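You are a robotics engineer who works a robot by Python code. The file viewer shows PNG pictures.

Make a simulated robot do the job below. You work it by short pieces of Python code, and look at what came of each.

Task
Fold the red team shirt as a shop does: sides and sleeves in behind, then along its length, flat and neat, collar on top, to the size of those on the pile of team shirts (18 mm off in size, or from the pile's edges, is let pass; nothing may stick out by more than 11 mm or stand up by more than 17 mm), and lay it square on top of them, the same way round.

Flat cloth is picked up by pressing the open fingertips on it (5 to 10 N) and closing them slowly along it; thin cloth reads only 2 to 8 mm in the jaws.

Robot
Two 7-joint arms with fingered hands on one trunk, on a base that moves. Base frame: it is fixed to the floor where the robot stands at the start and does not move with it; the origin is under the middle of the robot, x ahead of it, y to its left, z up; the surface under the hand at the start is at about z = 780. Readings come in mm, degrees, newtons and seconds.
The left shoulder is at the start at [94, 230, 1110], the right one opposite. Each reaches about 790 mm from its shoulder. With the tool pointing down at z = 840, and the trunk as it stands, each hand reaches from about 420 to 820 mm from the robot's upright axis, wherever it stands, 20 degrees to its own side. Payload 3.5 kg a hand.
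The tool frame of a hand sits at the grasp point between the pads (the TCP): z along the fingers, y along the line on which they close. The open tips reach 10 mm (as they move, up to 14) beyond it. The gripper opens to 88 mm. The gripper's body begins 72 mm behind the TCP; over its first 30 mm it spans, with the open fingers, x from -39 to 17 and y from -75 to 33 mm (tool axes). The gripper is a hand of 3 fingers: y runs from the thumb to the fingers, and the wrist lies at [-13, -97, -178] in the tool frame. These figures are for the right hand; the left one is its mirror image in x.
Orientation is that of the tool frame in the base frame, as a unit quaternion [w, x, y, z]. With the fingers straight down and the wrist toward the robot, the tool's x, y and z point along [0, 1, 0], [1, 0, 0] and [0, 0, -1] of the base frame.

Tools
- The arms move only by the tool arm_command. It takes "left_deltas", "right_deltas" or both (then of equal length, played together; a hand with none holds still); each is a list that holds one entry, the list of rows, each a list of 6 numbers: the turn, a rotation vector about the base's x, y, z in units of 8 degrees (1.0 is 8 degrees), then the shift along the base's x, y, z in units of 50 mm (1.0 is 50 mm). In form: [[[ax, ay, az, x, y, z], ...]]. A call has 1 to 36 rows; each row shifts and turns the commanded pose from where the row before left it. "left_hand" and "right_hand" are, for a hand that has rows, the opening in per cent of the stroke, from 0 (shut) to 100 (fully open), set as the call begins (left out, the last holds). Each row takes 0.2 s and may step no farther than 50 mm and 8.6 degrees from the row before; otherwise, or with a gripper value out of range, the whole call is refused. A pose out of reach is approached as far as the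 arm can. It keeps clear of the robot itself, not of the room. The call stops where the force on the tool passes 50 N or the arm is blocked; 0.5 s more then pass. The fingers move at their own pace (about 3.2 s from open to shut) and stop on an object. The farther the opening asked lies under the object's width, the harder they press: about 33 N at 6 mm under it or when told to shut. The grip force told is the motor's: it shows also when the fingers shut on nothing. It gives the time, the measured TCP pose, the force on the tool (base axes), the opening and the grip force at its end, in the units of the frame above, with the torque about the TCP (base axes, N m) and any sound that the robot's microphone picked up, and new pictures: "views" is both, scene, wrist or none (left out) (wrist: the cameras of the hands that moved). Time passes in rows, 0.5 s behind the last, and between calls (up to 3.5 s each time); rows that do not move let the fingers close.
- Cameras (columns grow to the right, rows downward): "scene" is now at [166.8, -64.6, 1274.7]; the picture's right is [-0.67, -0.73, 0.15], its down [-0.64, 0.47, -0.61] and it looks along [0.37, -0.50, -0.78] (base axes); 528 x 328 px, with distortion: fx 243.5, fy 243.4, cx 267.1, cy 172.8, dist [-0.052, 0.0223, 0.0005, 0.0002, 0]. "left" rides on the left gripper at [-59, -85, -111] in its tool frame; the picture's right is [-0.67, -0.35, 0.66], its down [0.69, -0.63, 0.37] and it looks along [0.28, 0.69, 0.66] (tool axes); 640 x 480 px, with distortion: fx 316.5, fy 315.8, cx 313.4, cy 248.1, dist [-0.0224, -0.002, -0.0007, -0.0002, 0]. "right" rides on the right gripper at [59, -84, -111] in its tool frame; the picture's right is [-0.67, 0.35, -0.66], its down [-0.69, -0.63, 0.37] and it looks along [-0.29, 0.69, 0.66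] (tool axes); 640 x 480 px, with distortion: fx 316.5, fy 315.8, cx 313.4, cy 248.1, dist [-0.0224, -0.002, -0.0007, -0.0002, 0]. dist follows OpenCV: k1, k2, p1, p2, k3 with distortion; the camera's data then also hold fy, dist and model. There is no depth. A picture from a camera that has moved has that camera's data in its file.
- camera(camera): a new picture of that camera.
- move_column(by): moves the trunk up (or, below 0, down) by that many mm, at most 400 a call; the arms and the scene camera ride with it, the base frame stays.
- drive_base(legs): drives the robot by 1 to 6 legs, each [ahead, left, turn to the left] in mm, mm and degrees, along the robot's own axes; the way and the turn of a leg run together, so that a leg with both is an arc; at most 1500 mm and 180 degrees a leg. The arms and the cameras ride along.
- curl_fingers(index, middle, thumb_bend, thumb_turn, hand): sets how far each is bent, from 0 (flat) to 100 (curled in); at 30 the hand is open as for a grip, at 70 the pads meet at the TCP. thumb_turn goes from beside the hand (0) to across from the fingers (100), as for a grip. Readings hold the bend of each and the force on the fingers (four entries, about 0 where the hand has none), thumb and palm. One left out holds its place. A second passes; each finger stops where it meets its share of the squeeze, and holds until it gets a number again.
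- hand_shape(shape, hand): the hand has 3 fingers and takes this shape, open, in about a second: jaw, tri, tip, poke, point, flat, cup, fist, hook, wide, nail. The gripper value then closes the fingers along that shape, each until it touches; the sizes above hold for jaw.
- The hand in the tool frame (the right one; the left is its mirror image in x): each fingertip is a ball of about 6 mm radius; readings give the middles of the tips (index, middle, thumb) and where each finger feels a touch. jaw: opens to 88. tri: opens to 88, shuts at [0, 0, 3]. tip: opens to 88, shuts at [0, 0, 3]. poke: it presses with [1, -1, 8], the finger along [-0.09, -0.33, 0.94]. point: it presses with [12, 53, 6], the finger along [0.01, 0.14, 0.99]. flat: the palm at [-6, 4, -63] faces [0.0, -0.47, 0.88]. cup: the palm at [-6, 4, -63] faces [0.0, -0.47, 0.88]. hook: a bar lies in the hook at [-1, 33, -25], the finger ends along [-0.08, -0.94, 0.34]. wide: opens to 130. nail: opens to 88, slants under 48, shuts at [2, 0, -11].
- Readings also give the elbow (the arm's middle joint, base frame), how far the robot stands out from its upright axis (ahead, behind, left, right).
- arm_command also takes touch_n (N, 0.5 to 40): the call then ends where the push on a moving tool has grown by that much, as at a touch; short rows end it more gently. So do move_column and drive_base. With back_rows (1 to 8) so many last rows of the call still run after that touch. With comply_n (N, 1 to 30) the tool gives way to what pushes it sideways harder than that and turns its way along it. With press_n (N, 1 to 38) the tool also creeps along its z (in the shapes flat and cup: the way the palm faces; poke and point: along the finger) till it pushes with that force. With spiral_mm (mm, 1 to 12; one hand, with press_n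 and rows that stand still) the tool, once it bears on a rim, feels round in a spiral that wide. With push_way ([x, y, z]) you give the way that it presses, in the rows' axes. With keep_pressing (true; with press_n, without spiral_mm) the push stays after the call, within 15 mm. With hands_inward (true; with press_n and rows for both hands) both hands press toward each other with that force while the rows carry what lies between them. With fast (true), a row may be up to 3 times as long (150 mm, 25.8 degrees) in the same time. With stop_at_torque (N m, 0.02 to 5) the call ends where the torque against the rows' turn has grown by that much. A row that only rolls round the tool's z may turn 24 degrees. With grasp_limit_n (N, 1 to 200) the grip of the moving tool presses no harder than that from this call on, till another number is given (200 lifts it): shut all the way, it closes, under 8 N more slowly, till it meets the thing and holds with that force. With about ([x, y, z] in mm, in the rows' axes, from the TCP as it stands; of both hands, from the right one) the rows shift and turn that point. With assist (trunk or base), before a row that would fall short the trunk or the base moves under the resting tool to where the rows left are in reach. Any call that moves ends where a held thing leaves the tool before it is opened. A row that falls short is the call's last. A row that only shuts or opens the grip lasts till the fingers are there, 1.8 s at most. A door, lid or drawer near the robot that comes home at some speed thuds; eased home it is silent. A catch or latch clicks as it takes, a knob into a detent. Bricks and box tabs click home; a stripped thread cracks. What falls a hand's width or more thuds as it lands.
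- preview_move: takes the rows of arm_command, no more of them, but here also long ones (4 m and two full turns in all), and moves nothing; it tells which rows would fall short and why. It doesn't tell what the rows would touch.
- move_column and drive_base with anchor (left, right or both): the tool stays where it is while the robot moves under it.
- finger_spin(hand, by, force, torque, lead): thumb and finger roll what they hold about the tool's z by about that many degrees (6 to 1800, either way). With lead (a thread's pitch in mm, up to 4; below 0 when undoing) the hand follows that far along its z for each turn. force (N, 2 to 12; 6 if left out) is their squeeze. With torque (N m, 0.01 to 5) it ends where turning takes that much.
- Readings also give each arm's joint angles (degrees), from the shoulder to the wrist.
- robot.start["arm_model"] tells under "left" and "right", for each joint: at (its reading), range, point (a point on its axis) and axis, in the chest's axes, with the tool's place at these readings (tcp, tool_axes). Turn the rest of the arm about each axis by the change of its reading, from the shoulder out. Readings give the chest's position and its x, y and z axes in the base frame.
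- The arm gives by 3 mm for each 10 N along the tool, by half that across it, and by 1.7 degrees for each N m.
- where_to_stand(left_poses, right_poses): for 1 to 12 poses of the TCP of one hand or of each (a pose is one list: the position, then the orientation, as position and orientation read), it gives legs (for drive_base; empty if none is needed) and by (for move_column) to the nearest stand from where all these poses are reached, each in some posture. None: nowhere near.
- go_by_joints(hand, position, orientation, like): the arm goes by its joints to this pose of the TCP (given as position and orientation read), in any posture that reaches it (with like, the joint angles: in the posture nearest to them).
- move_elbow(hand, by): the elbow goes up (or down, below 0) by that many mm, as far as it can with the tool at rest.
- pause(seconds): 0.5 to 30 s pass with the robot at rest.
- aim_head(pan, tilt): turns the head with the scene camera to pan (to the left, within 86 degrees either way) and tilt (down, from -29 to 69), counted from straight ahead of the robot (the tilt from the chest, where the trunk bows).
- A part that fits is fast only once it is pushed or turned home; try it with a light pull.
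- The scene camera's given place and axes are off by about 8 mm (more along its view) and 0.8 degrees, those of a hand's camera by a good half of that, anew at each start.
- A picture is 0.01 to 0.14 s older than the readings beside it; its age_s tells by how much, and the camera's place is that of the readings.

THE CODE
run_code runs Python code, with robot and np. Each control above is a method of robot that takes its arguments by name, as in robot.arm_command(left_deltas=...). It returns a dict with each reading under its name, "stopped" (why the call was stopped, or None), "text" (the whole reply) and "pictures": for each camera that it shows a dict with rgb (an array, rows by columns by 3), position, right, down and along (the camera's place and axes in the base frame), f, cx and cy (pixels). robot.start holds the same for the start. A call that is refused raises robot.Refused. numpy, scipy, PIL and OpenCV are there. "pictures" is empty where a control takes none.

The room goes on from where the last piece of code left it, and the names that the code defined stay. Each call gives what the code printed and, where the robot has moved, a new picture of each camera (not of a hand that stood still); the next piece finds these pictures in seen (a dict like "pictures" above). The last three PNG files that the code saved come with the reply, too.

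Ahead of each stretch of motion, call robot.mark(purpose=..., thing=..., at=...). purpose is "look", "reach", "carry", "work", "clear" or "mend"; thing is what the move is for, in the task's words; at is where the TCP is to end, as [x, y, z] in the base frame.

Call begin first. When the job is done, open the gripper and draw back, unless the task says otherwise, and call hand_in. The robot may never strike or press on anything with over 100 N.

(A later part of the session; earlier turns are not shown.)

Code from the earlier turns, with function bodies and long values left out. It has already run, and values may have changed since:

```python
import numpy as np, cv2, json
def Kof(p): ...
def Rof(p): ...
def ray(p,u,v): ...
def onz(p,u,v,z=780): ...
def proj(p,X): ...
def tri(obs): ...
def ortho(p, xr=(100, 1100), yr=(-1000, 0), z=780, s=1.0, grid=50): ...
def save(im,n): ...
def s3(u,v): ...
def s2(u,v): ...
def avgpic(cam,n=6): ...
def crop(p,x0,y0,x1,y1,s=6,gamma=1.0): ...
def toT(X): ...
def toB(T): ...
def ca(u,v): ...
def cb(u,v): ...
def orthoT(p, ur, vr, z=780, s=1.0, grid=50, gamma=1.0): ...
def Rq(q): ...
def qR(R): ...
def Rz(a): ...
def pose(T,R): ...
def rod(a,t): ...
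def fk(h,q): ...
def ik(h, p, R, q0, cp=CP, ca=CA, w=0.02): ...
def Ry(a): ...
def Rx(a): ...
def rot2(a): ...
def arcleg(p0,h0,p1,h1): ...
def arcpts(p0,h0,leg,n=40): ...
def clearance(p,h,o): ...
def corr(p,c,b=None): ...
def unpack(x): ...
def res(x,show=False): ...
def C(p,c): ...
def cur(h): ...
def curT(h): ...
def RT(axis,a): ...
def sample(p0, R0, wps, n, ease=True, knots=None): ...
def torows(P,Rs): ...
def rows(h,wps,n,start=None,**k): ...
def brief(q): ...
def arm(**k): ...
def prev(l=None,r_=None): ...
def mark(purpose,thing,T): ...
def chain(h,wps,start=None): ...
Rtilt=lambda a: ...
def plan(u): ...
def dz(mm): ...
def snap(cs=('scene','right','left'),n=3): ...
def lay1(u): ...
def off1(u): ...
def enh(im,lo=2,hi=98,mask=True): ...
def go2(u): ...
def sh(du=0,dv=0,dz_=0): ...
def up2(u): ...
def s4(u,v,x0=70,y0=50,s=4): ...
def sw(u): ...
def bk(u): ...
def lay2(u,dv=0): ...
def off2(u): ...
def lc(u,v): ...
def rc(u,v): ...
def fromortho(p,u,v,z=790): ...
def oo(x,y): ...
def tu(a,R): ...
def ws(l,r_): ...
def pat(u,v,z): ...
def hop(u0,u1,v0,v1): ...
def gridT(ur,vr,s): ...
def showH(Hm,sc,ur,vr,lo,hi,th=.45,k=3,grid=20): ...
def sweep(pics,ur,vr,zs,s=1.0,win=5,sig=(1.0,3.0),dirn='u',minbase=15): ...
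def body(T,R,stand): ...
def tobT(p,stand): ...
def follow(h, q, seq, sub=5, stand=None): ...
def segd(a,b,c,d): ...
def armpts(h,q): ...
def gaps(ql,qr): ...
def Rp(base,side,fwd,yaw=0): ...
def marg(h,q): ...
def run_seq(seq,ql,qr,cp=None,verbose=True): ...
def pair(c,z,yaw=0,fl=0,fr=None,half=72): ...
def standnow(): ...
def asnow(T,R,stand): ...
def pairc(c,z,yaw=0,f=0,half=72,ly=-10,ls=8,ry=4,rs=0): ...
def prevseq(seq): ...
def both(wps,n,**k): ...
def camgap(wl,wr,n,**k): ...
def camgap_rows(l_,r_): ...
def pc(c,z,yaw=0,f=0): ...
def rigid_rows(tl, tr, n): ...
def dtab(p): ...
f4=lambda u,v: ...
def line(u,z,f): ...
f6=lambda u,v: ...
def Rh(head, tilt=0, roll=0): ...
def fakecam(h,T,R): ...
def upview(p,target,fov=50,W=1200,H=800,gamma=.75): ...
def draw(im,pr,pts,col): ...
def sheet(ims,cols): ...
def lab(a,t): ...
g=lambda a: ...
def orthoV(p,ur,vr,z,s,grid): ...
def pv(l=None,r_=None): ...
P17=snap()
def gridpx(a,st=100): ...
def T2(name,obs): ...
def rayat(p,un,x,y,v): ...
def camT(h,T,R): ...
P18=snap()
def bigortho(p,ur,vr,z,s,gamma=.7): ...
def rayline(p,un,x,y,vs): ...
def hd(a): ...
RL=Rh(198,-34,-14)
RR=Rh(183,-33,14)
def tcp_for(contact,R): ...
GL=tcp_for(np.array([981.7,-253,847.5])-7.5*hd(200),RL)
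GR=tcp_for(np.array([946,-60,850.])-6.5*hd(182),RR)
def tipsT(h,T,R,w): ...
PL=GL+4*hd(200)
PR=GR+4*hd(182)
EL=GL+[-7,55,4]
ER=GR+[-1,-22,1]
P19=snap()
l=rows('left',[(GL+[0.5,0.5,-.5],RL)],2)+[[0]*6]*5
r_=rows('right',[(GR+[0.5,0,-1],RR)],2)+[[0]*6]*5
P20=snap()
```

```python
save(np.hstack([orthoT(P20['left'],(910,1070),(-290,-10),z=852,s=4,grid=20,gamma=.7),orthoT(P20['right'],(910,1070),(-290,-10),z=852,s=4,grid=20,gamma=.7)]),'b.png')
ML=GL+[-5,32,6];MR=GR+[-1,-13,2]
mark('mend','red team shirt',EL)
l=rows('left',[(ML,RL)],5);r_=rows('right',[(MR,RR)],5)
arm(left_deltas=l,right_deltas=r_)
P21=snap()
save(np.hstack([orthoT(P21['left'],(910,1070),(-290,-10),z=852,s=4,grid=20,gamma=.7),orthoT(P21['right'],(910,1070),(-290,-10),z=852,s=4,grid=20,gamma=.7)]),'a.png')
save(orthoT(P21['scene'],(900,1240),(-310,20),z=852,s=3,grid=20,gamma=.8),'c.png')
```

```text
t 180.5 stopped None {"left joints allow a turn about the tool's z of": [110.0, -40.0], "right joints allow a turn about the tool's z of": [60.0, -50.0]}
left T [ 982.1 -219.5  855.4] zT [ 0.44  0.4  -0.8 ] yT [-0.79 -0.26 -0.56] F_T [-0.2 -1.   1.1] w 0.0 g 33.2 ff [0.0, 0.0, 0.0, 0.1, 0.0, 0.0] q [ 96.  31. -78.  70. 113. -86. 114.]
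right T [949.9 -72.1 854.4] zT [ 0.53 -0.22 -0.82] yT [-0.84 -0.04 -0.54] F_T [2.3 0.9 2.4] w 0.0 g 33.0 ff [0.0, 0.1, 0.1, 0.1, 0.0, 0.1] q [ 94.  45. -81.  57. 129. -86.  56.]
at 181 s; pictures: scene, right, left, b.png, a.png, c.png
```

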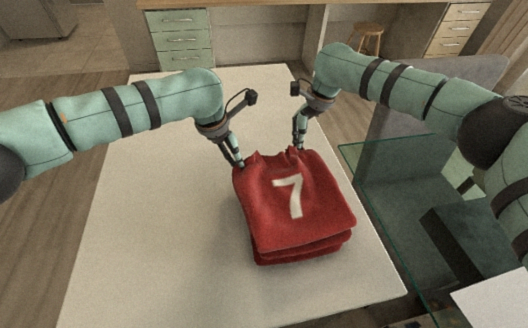

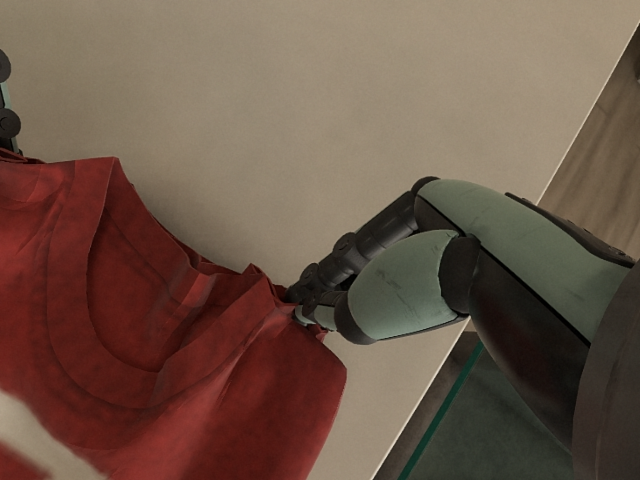

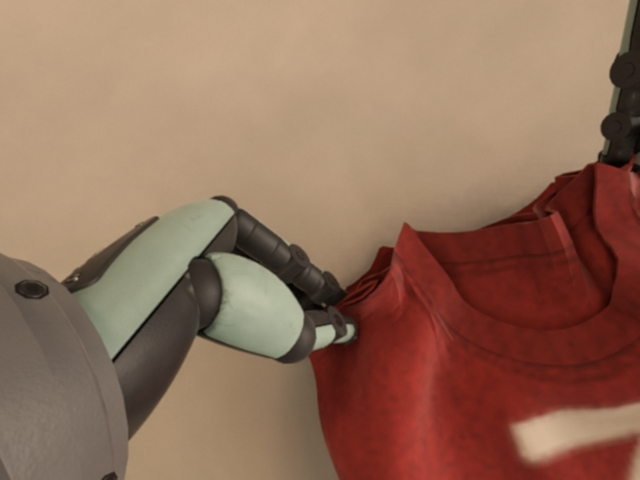

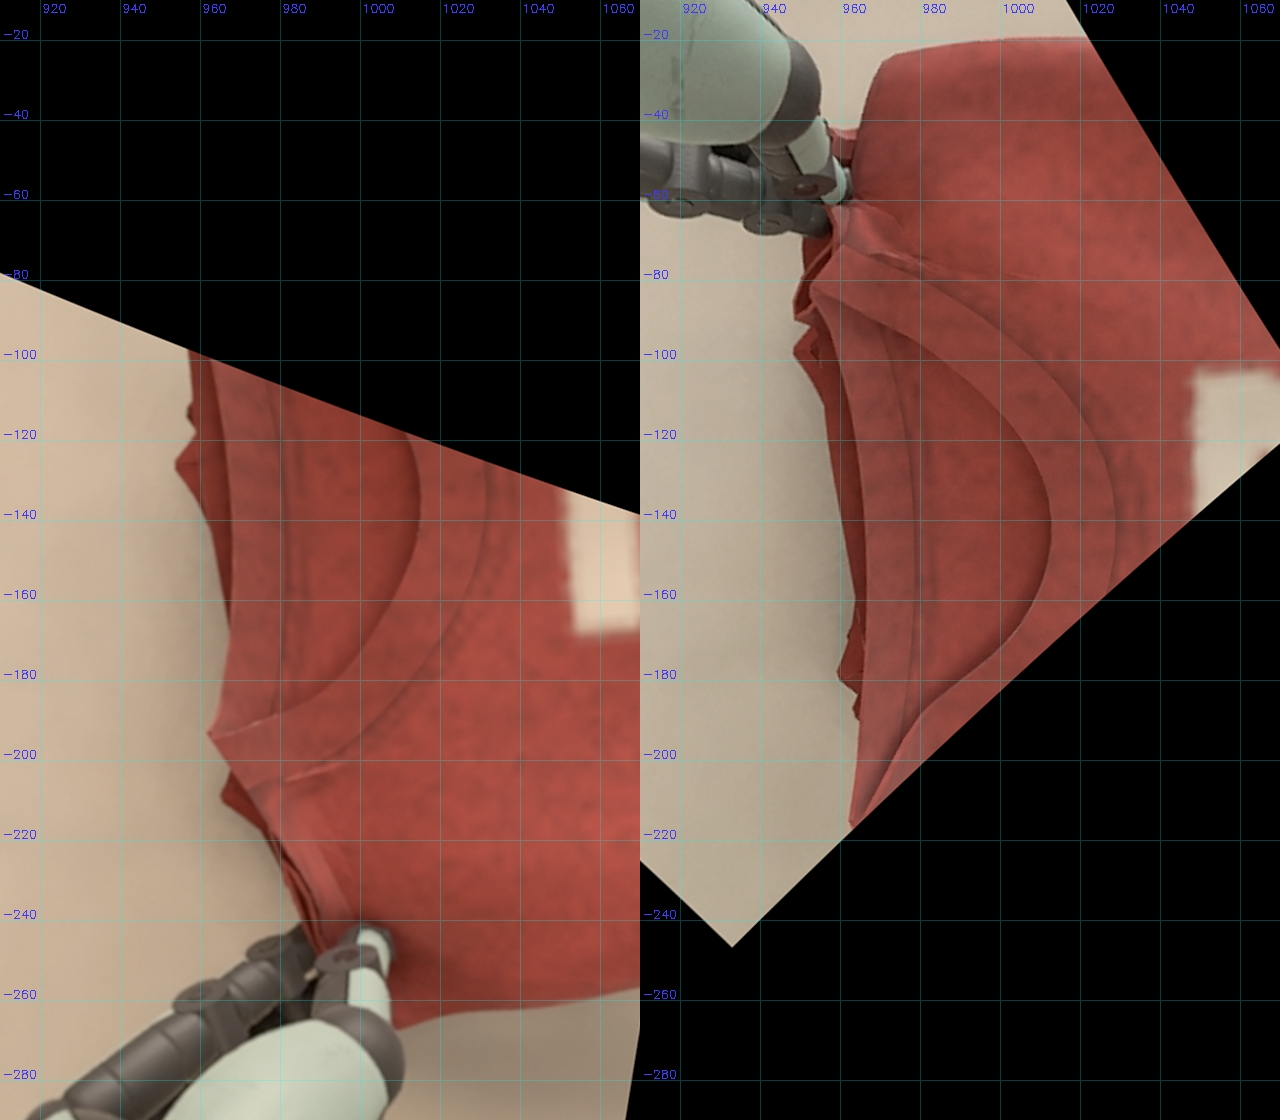

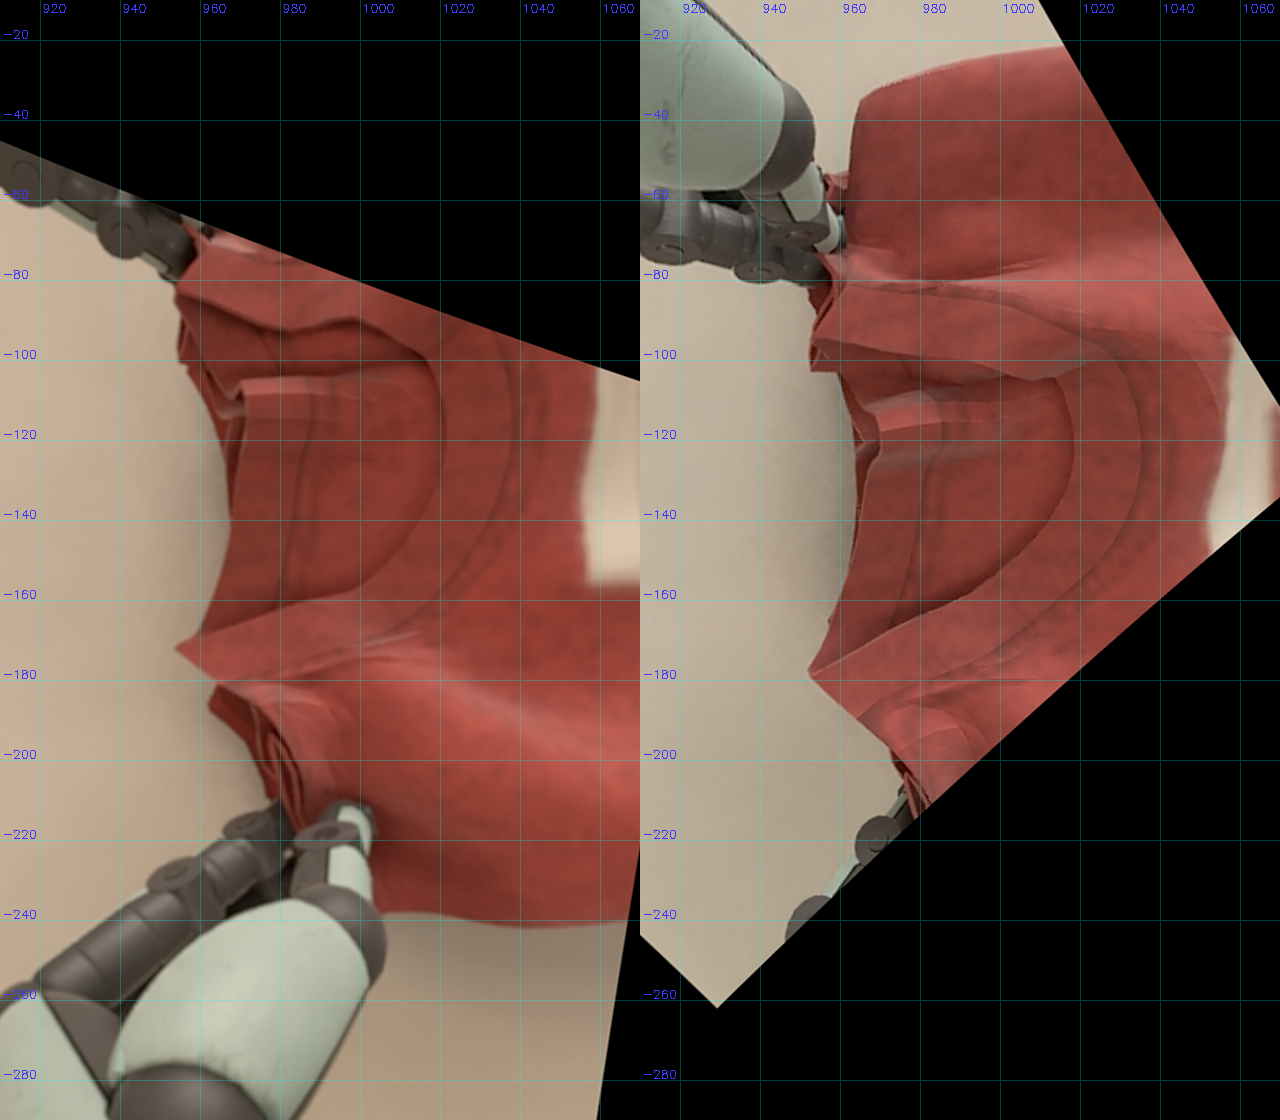

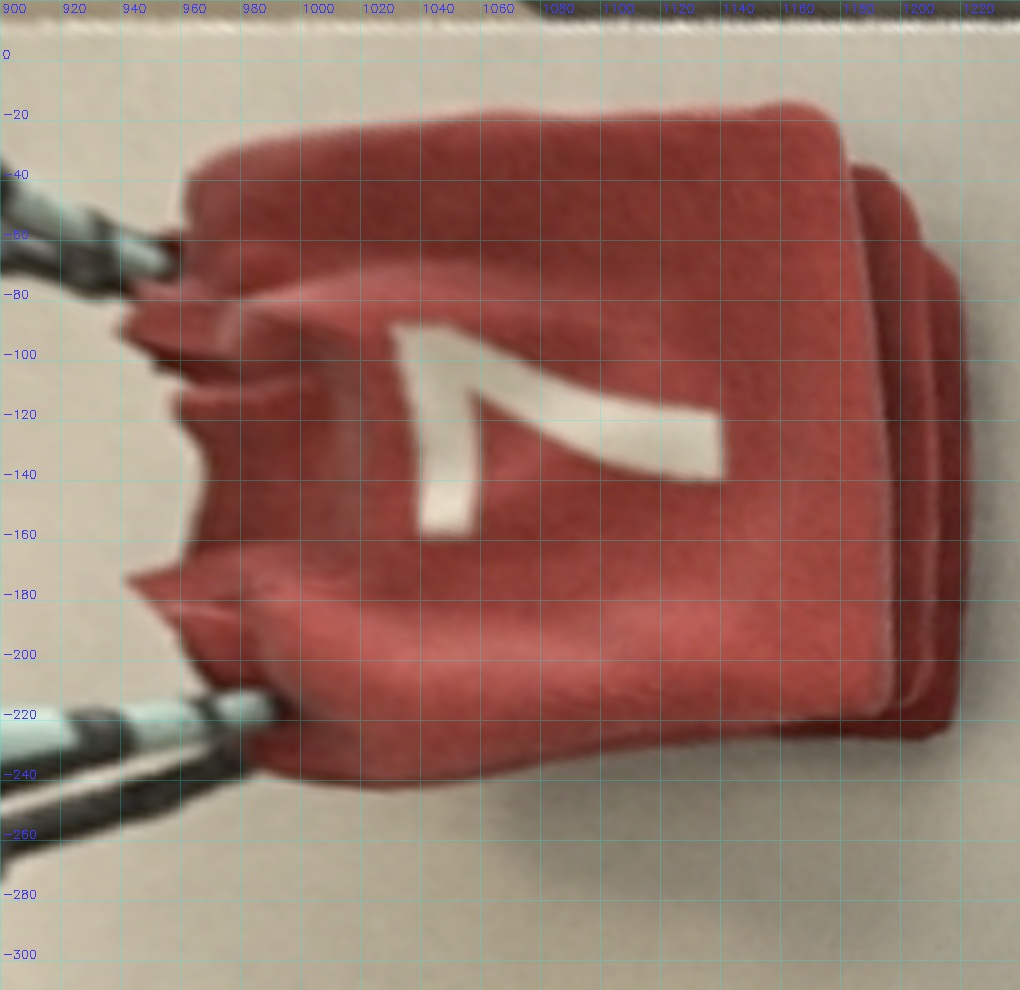

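```python
for Pq in(P17,P18,P19,P20,P21): print(toT(Pq['scene']['position']).round(1),toT(Pq['scene']['along']).round(4))
ims=[np.clip((crop(Pq['scene'],205,135,365,275,5,.6).astype(float)-30)*1.3,0,255).astype(np.uint8) for Pq in(P18,P19,P20,P21)]
save(sheet([gridpx(lab(a,str(i+18)),50) for i,a in enumerate(ims)],2),'a.png')
save(np.hstack([crop(P21['left'],300,190,460,370,5,.55),crop(P21['right'],180,200,340,380,5,.6)]),'b.png')
save(np.hstack([crop(P20['left'],300,190,460,370,5,.55),crop(P20['right'],180,200,340,380,5,.6)]),'c.png')
```

```text
[1358.1 -250.3 1273.3] [-0.6196  0.1595 -0.7686]
[1357.1 -249.5 1273.1] [-0.6188  0.159  -0.7693]
[1357.2 -249.8 1273.2] [-0.6189  0.1591 -0.7692]
[1357.8 -250.  1273.3] [-0.6193  0.1593 -0.7689]
[1357.5 -250.1 1273.3] [-0.6191  0.1593 -0.769 ]
at 181 s; pictures: a.png, b.png, c.png
```

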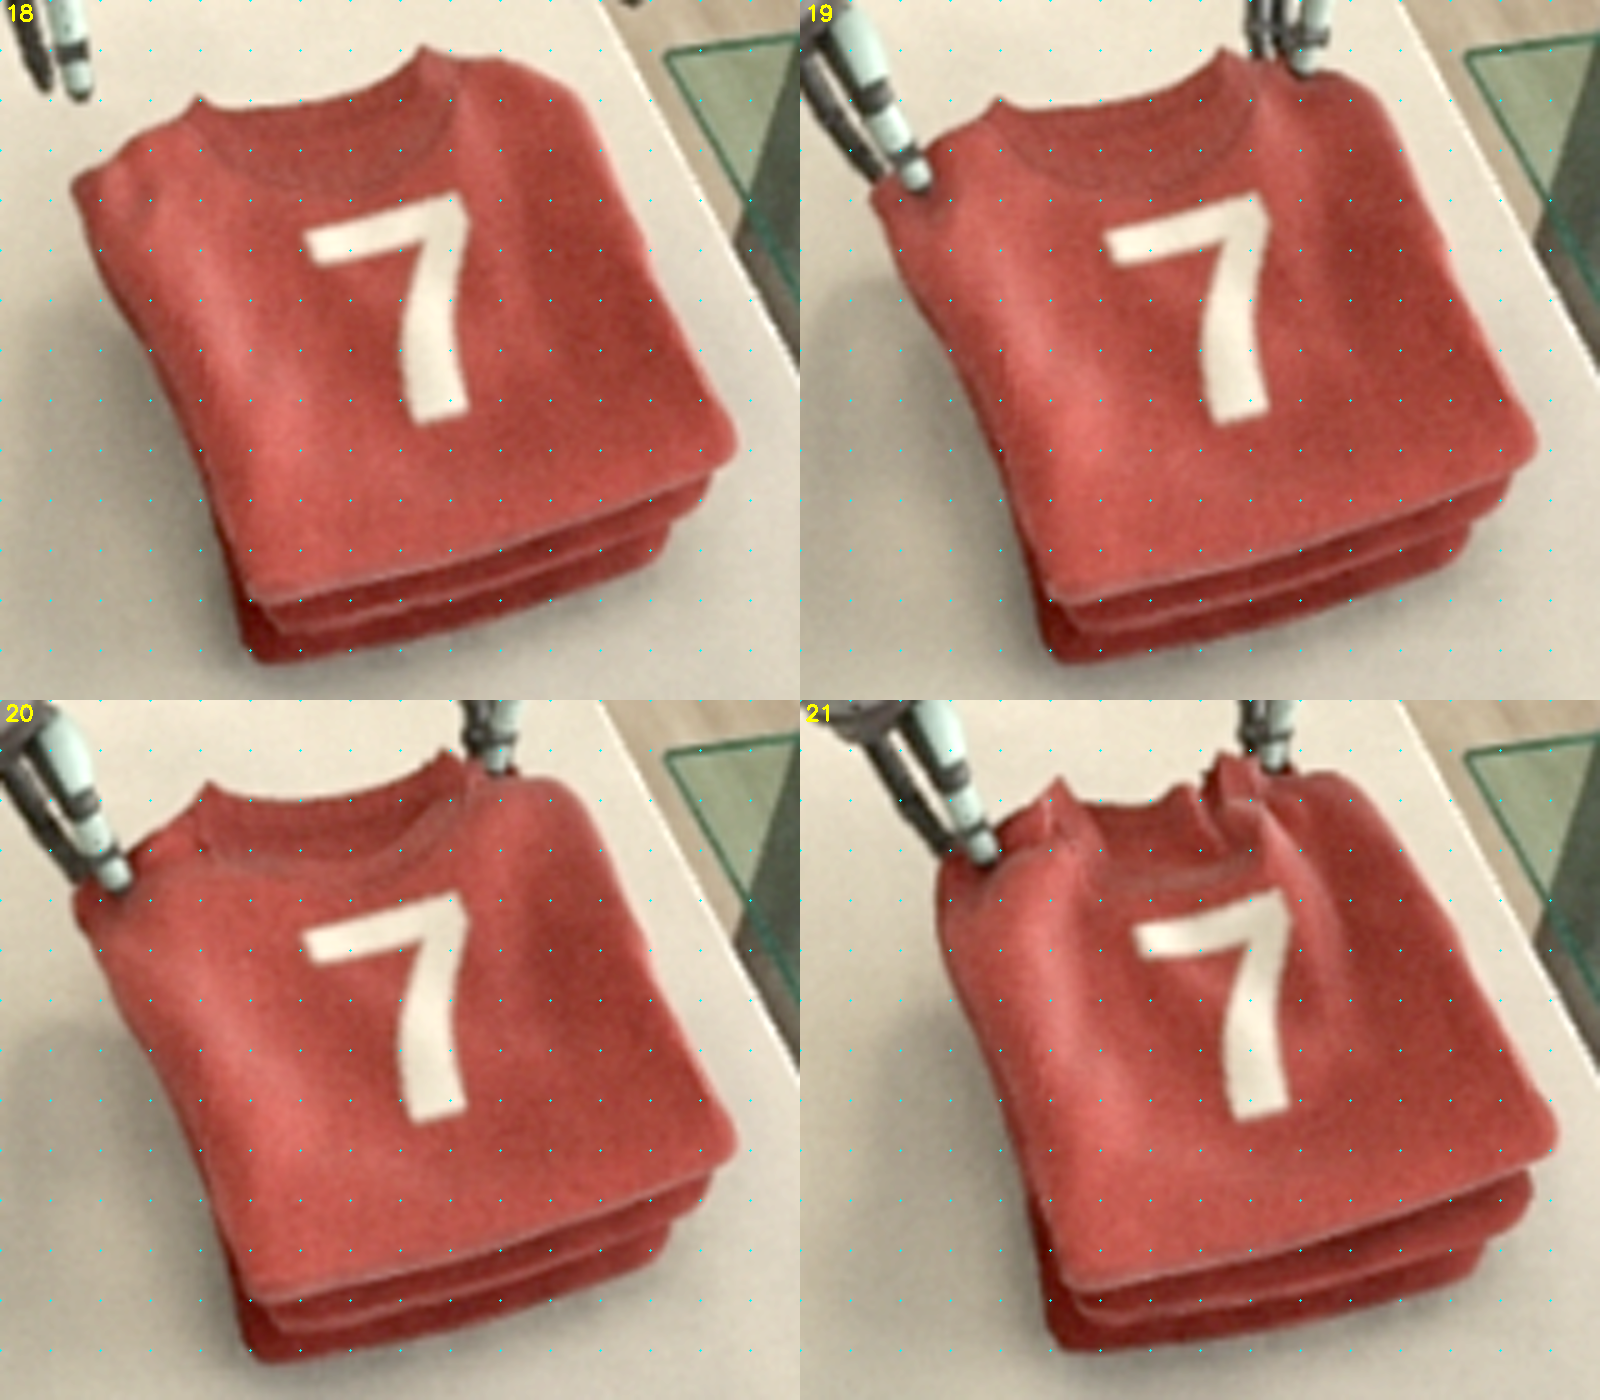

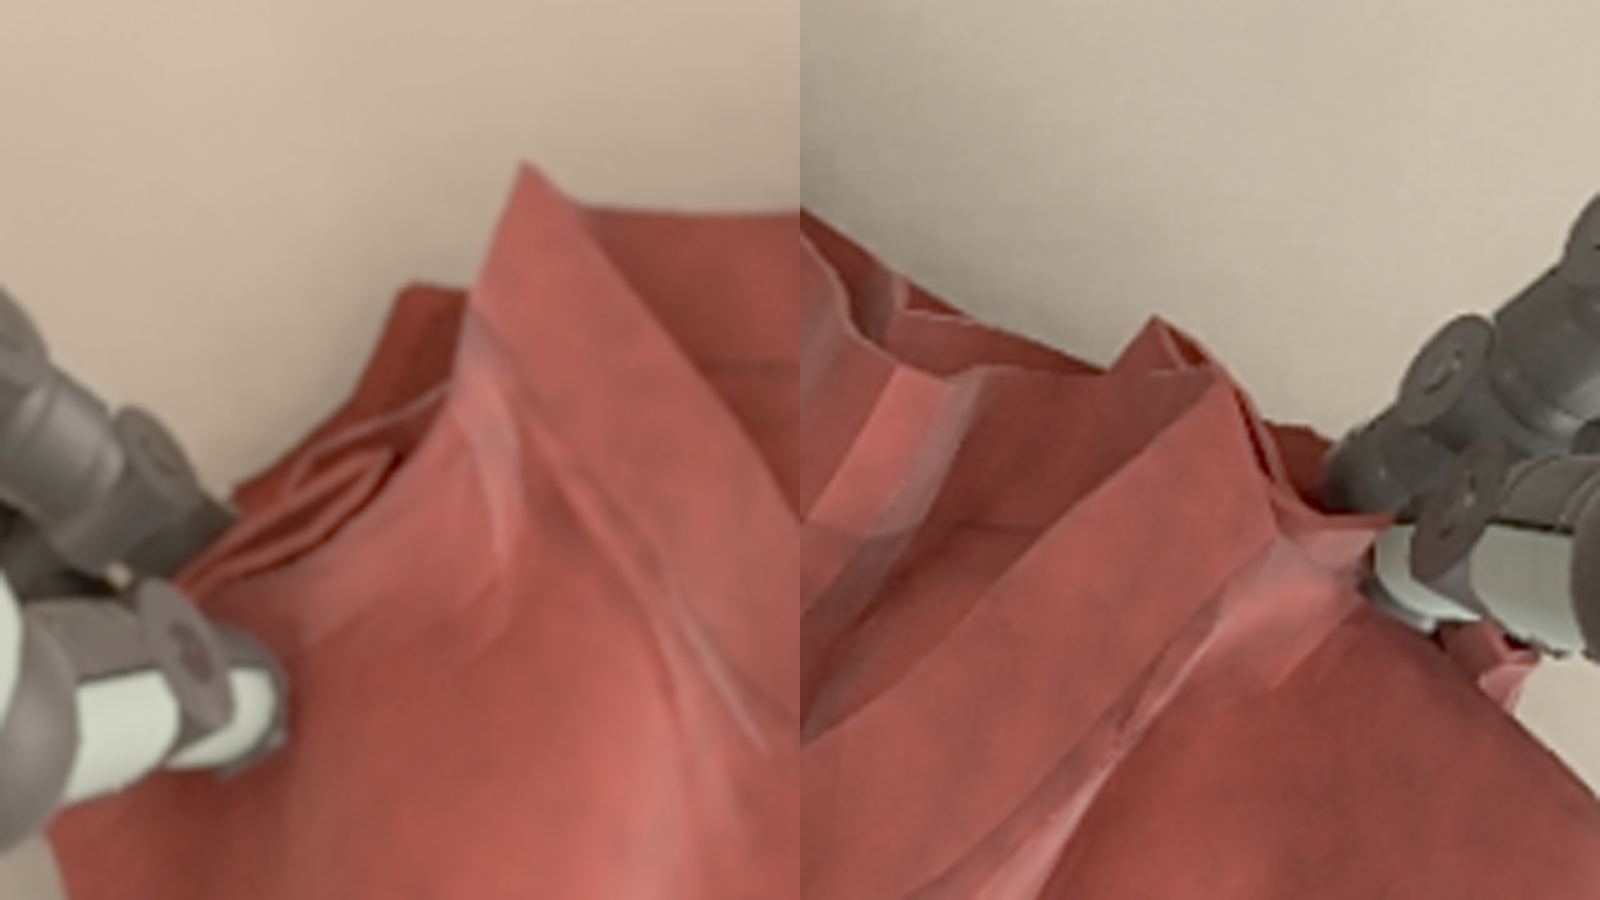

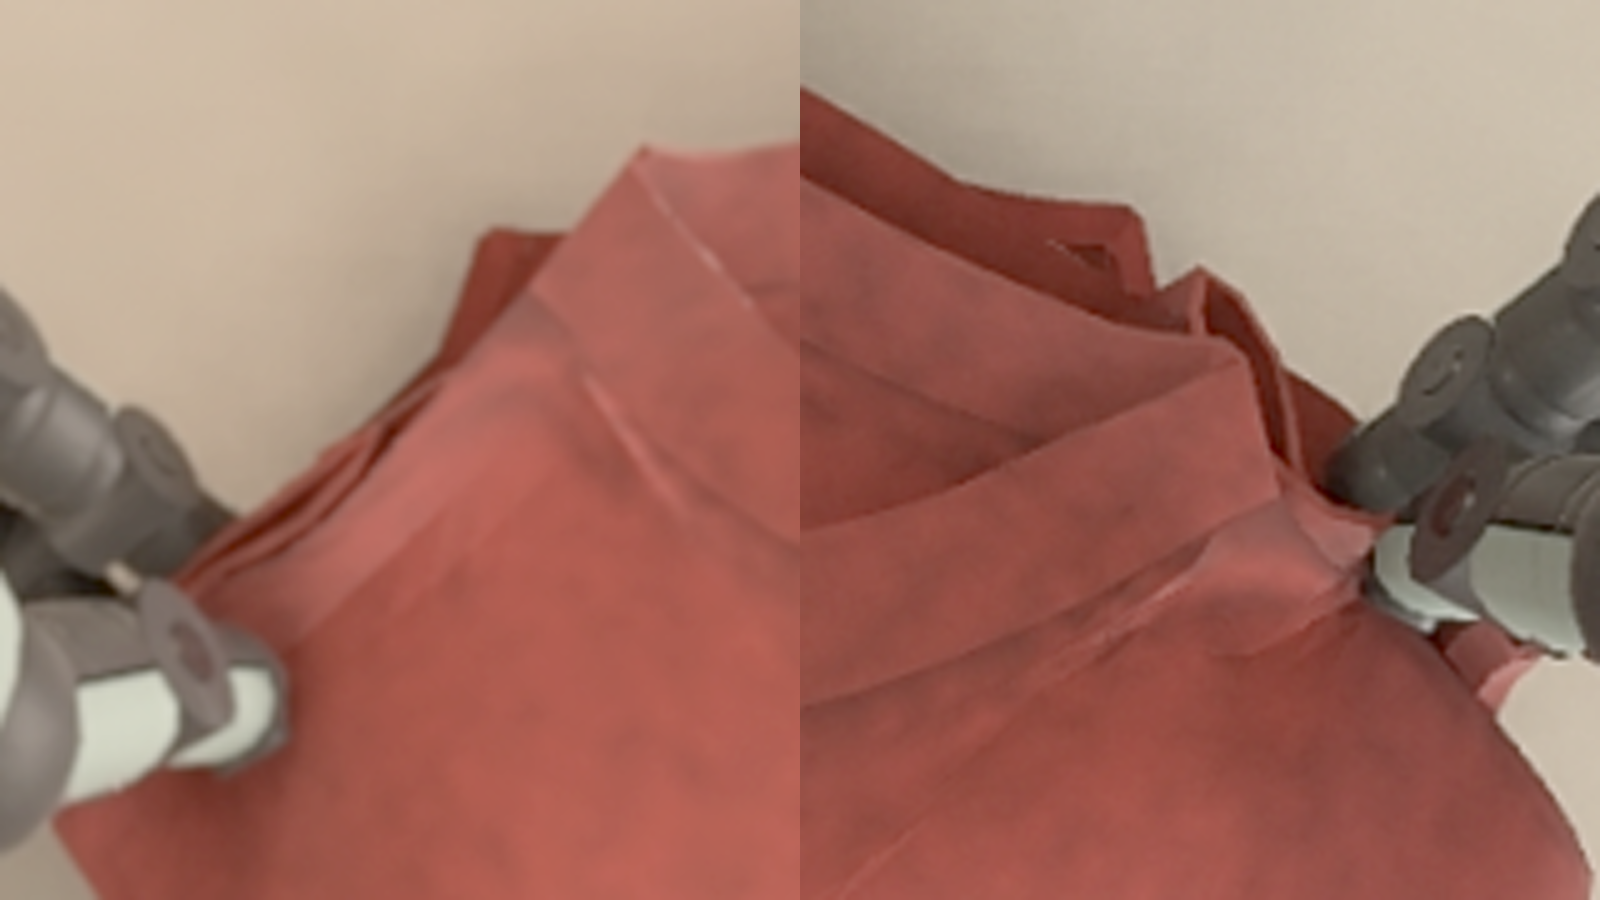

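```python
Pq=snap(n=8)
def en(a,lo=10,k=1.9): return np.clip((a.astype(float)-lo)*k,0,255).astype(np.uint8)
save(np.hstack([en(crop(Pq['right'],0,120,90,210,9,.9)),en(crop(Pq['left'],520,130,640,220,9,.9))[:810,:1080]]),'a.png')
save(np.hstack([en(crop(Pq['left'],320,230,410,330,9,.9)),en(crop(Pq['right'],230,245,340,345,9,.9))]),'b.png')
save(np.hstack([orthoT(P18['scene'],(1120,1230),(-260,0),z=785,s=3.5,grid=20,gamma=.6),orthoT(Pq['scene'],(1120,1230),(-260,0),z=785,s=3.5,grid=20,gamma=.6),orthoT(P18['scene'],(1120,1230),(-260,0),z=825,s=3.5,grid=20,gamma=.6),orthoT(Pq['scene'],(1120,1230),(-260,0),z=825,s=3.5,grid=20,gamma=.6)]),'c.png')
```

```text
at 181 s; pictures: a.png, b.png, c.png
```

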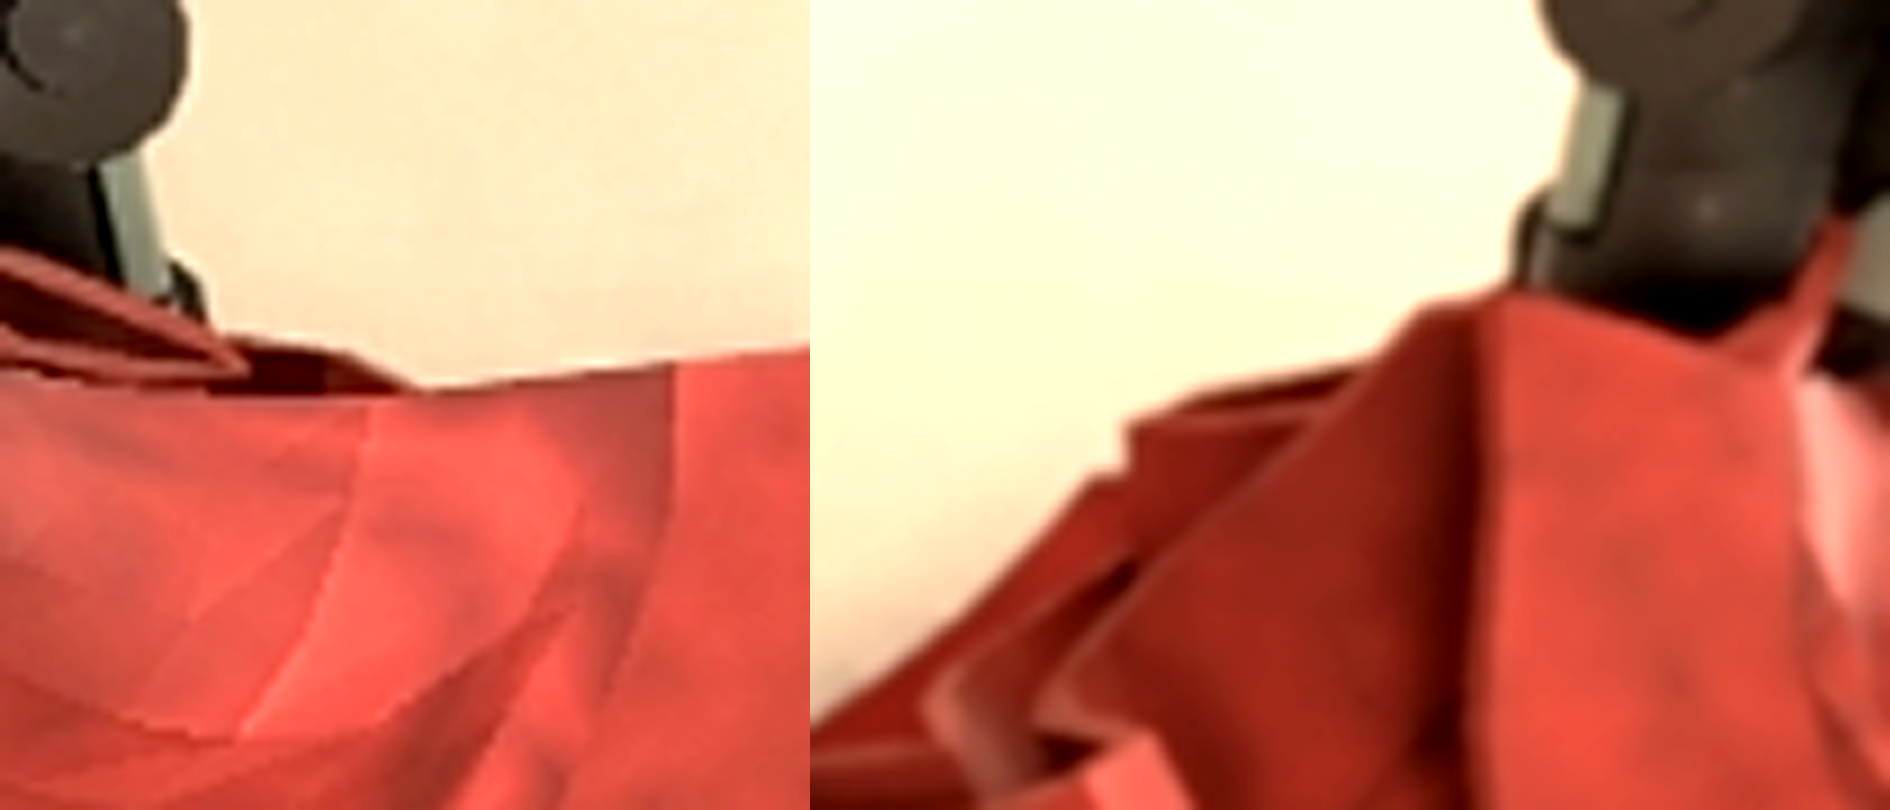

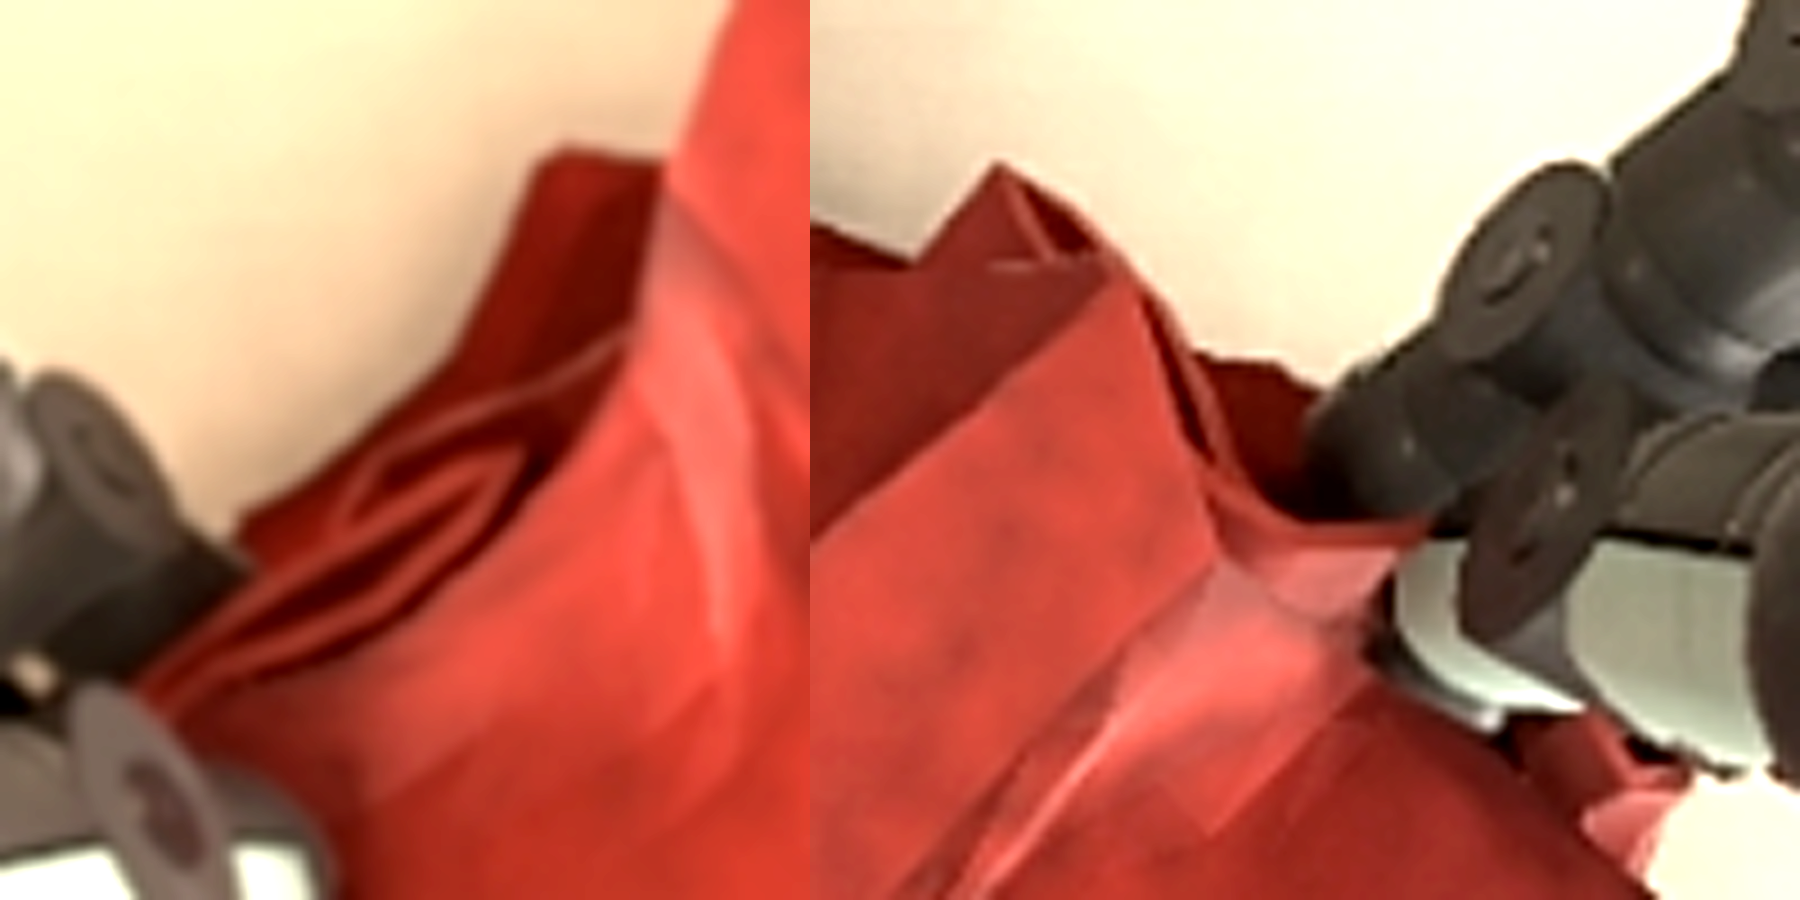

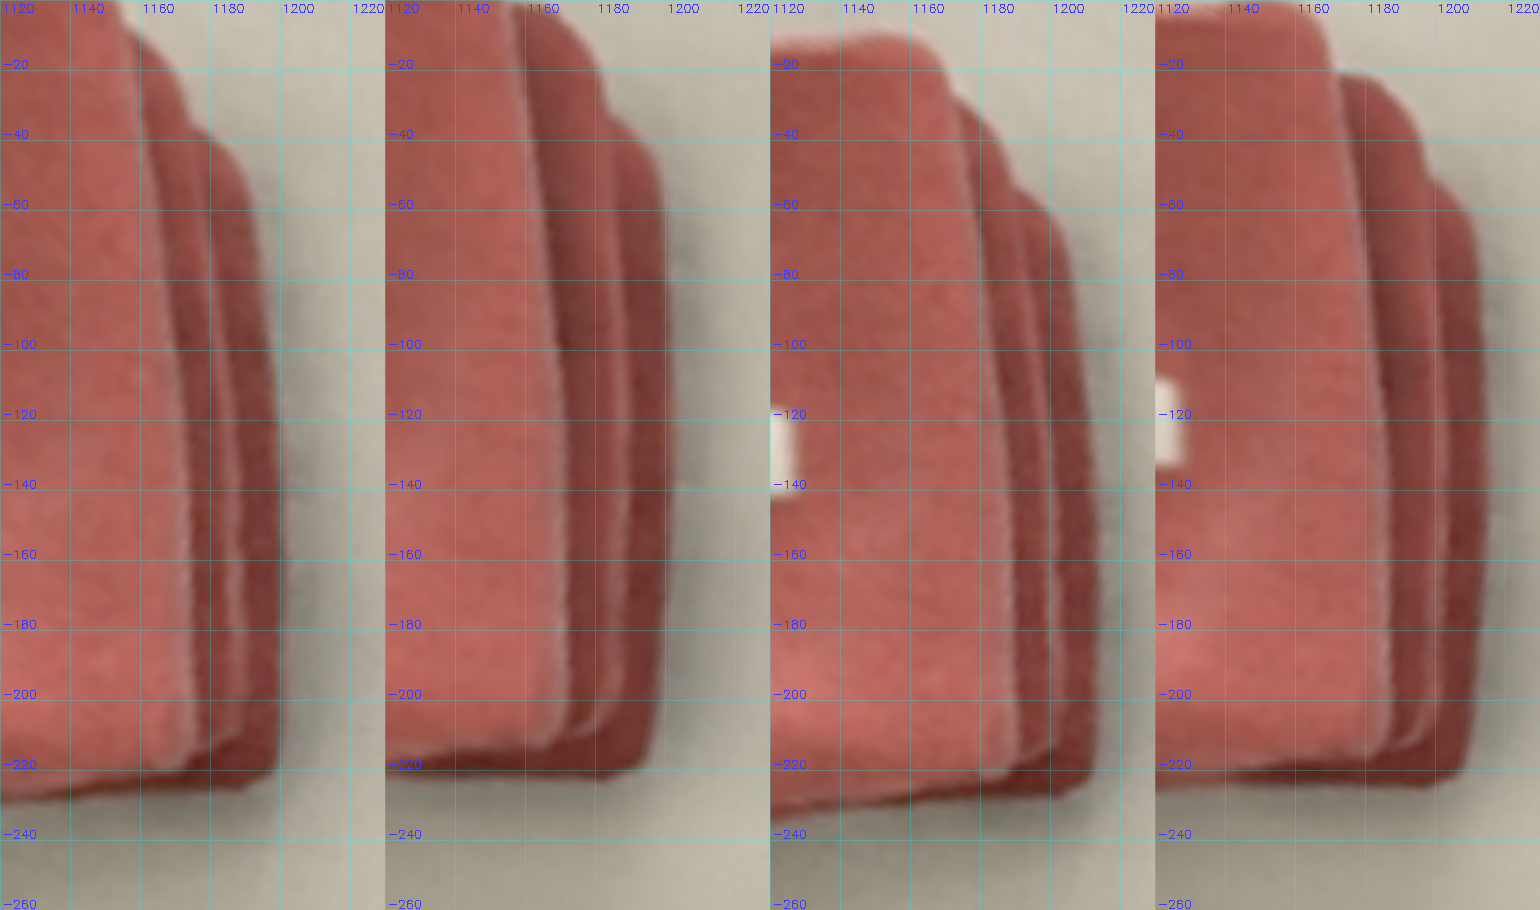

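```python
RL2=Rh(193,-34,-17);RR2=Rh(181,-33,17)
a0,b0=curT('left'),curT('right')
l=rows('left',[(a0+[-1,0,12],RL),(a0+[-12,20,16],RL2)],6);r_=rows('right',[(b0+[0,0,9],RR),(b0+[0,0,13],RR2)],6)
pv(l,r_);print(camgap_rows(l,r_))
mark('mend','red team shirt',a0+[-12,20,16])
arm(left_deltas=l,right_deltas=r_)
P22=snap()
save(np.hstack([orthoT(P22['left'],(910,1070),(-290,-10),z=860,s=4,grid=20,gamma=.7),orthoT(P22['right'],(910,1070),(-290,-10),z=860,s=4,grid=20,gamma=.7)]),'a.png')
save(np.hstack([en(crop(P22['left'],310,220,420,340,8,.9)),en(crop(P22['right'],220,235,340,355,8,.9))]),'b.png')
save(orthoT(P22['scene'],(900,1240),(-290,20),z=852,s=3,grid=20,gamma=.8),'c.png')
```

```text
every row is in reach
[90. 90. 90. 88. 83. 81.]
t 182.5 stopped None {"left joints allow a turn about the tool's z of": [100.0, -30.0], "right joints allow a turn about the tool's z of": [50.0, -50.0]}
left T [ 970.6 -199.   871.1] zT [ 0.45  0.4  -0.8 ] yT [-0.81 -0.19 -0.55] F_T [ 1.4  1.3 -0.6] w 0.0 g 32.9 ff [0.0, 0.0, 0.0, 0.0, 0.0, 0.1] q [ 98.  28. -76.  64. 114. -86. 108.]
right T [949.8 -71.8 867.6] zT [ 0.53 -0.28 -0.8 ] yT [-0.84 -0.02 -0.55] F_T [ 2.2 -1.1  2.2] w 0.0 g 32.9 ff [0.0, 0.0, 0.0, 0.1, 0.0, 0.0] q [ 94.  47. -80.  58. 131. -87.  58.]
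at 183 s; pictures: scene, right, left, a.png, b.png, c.png
```

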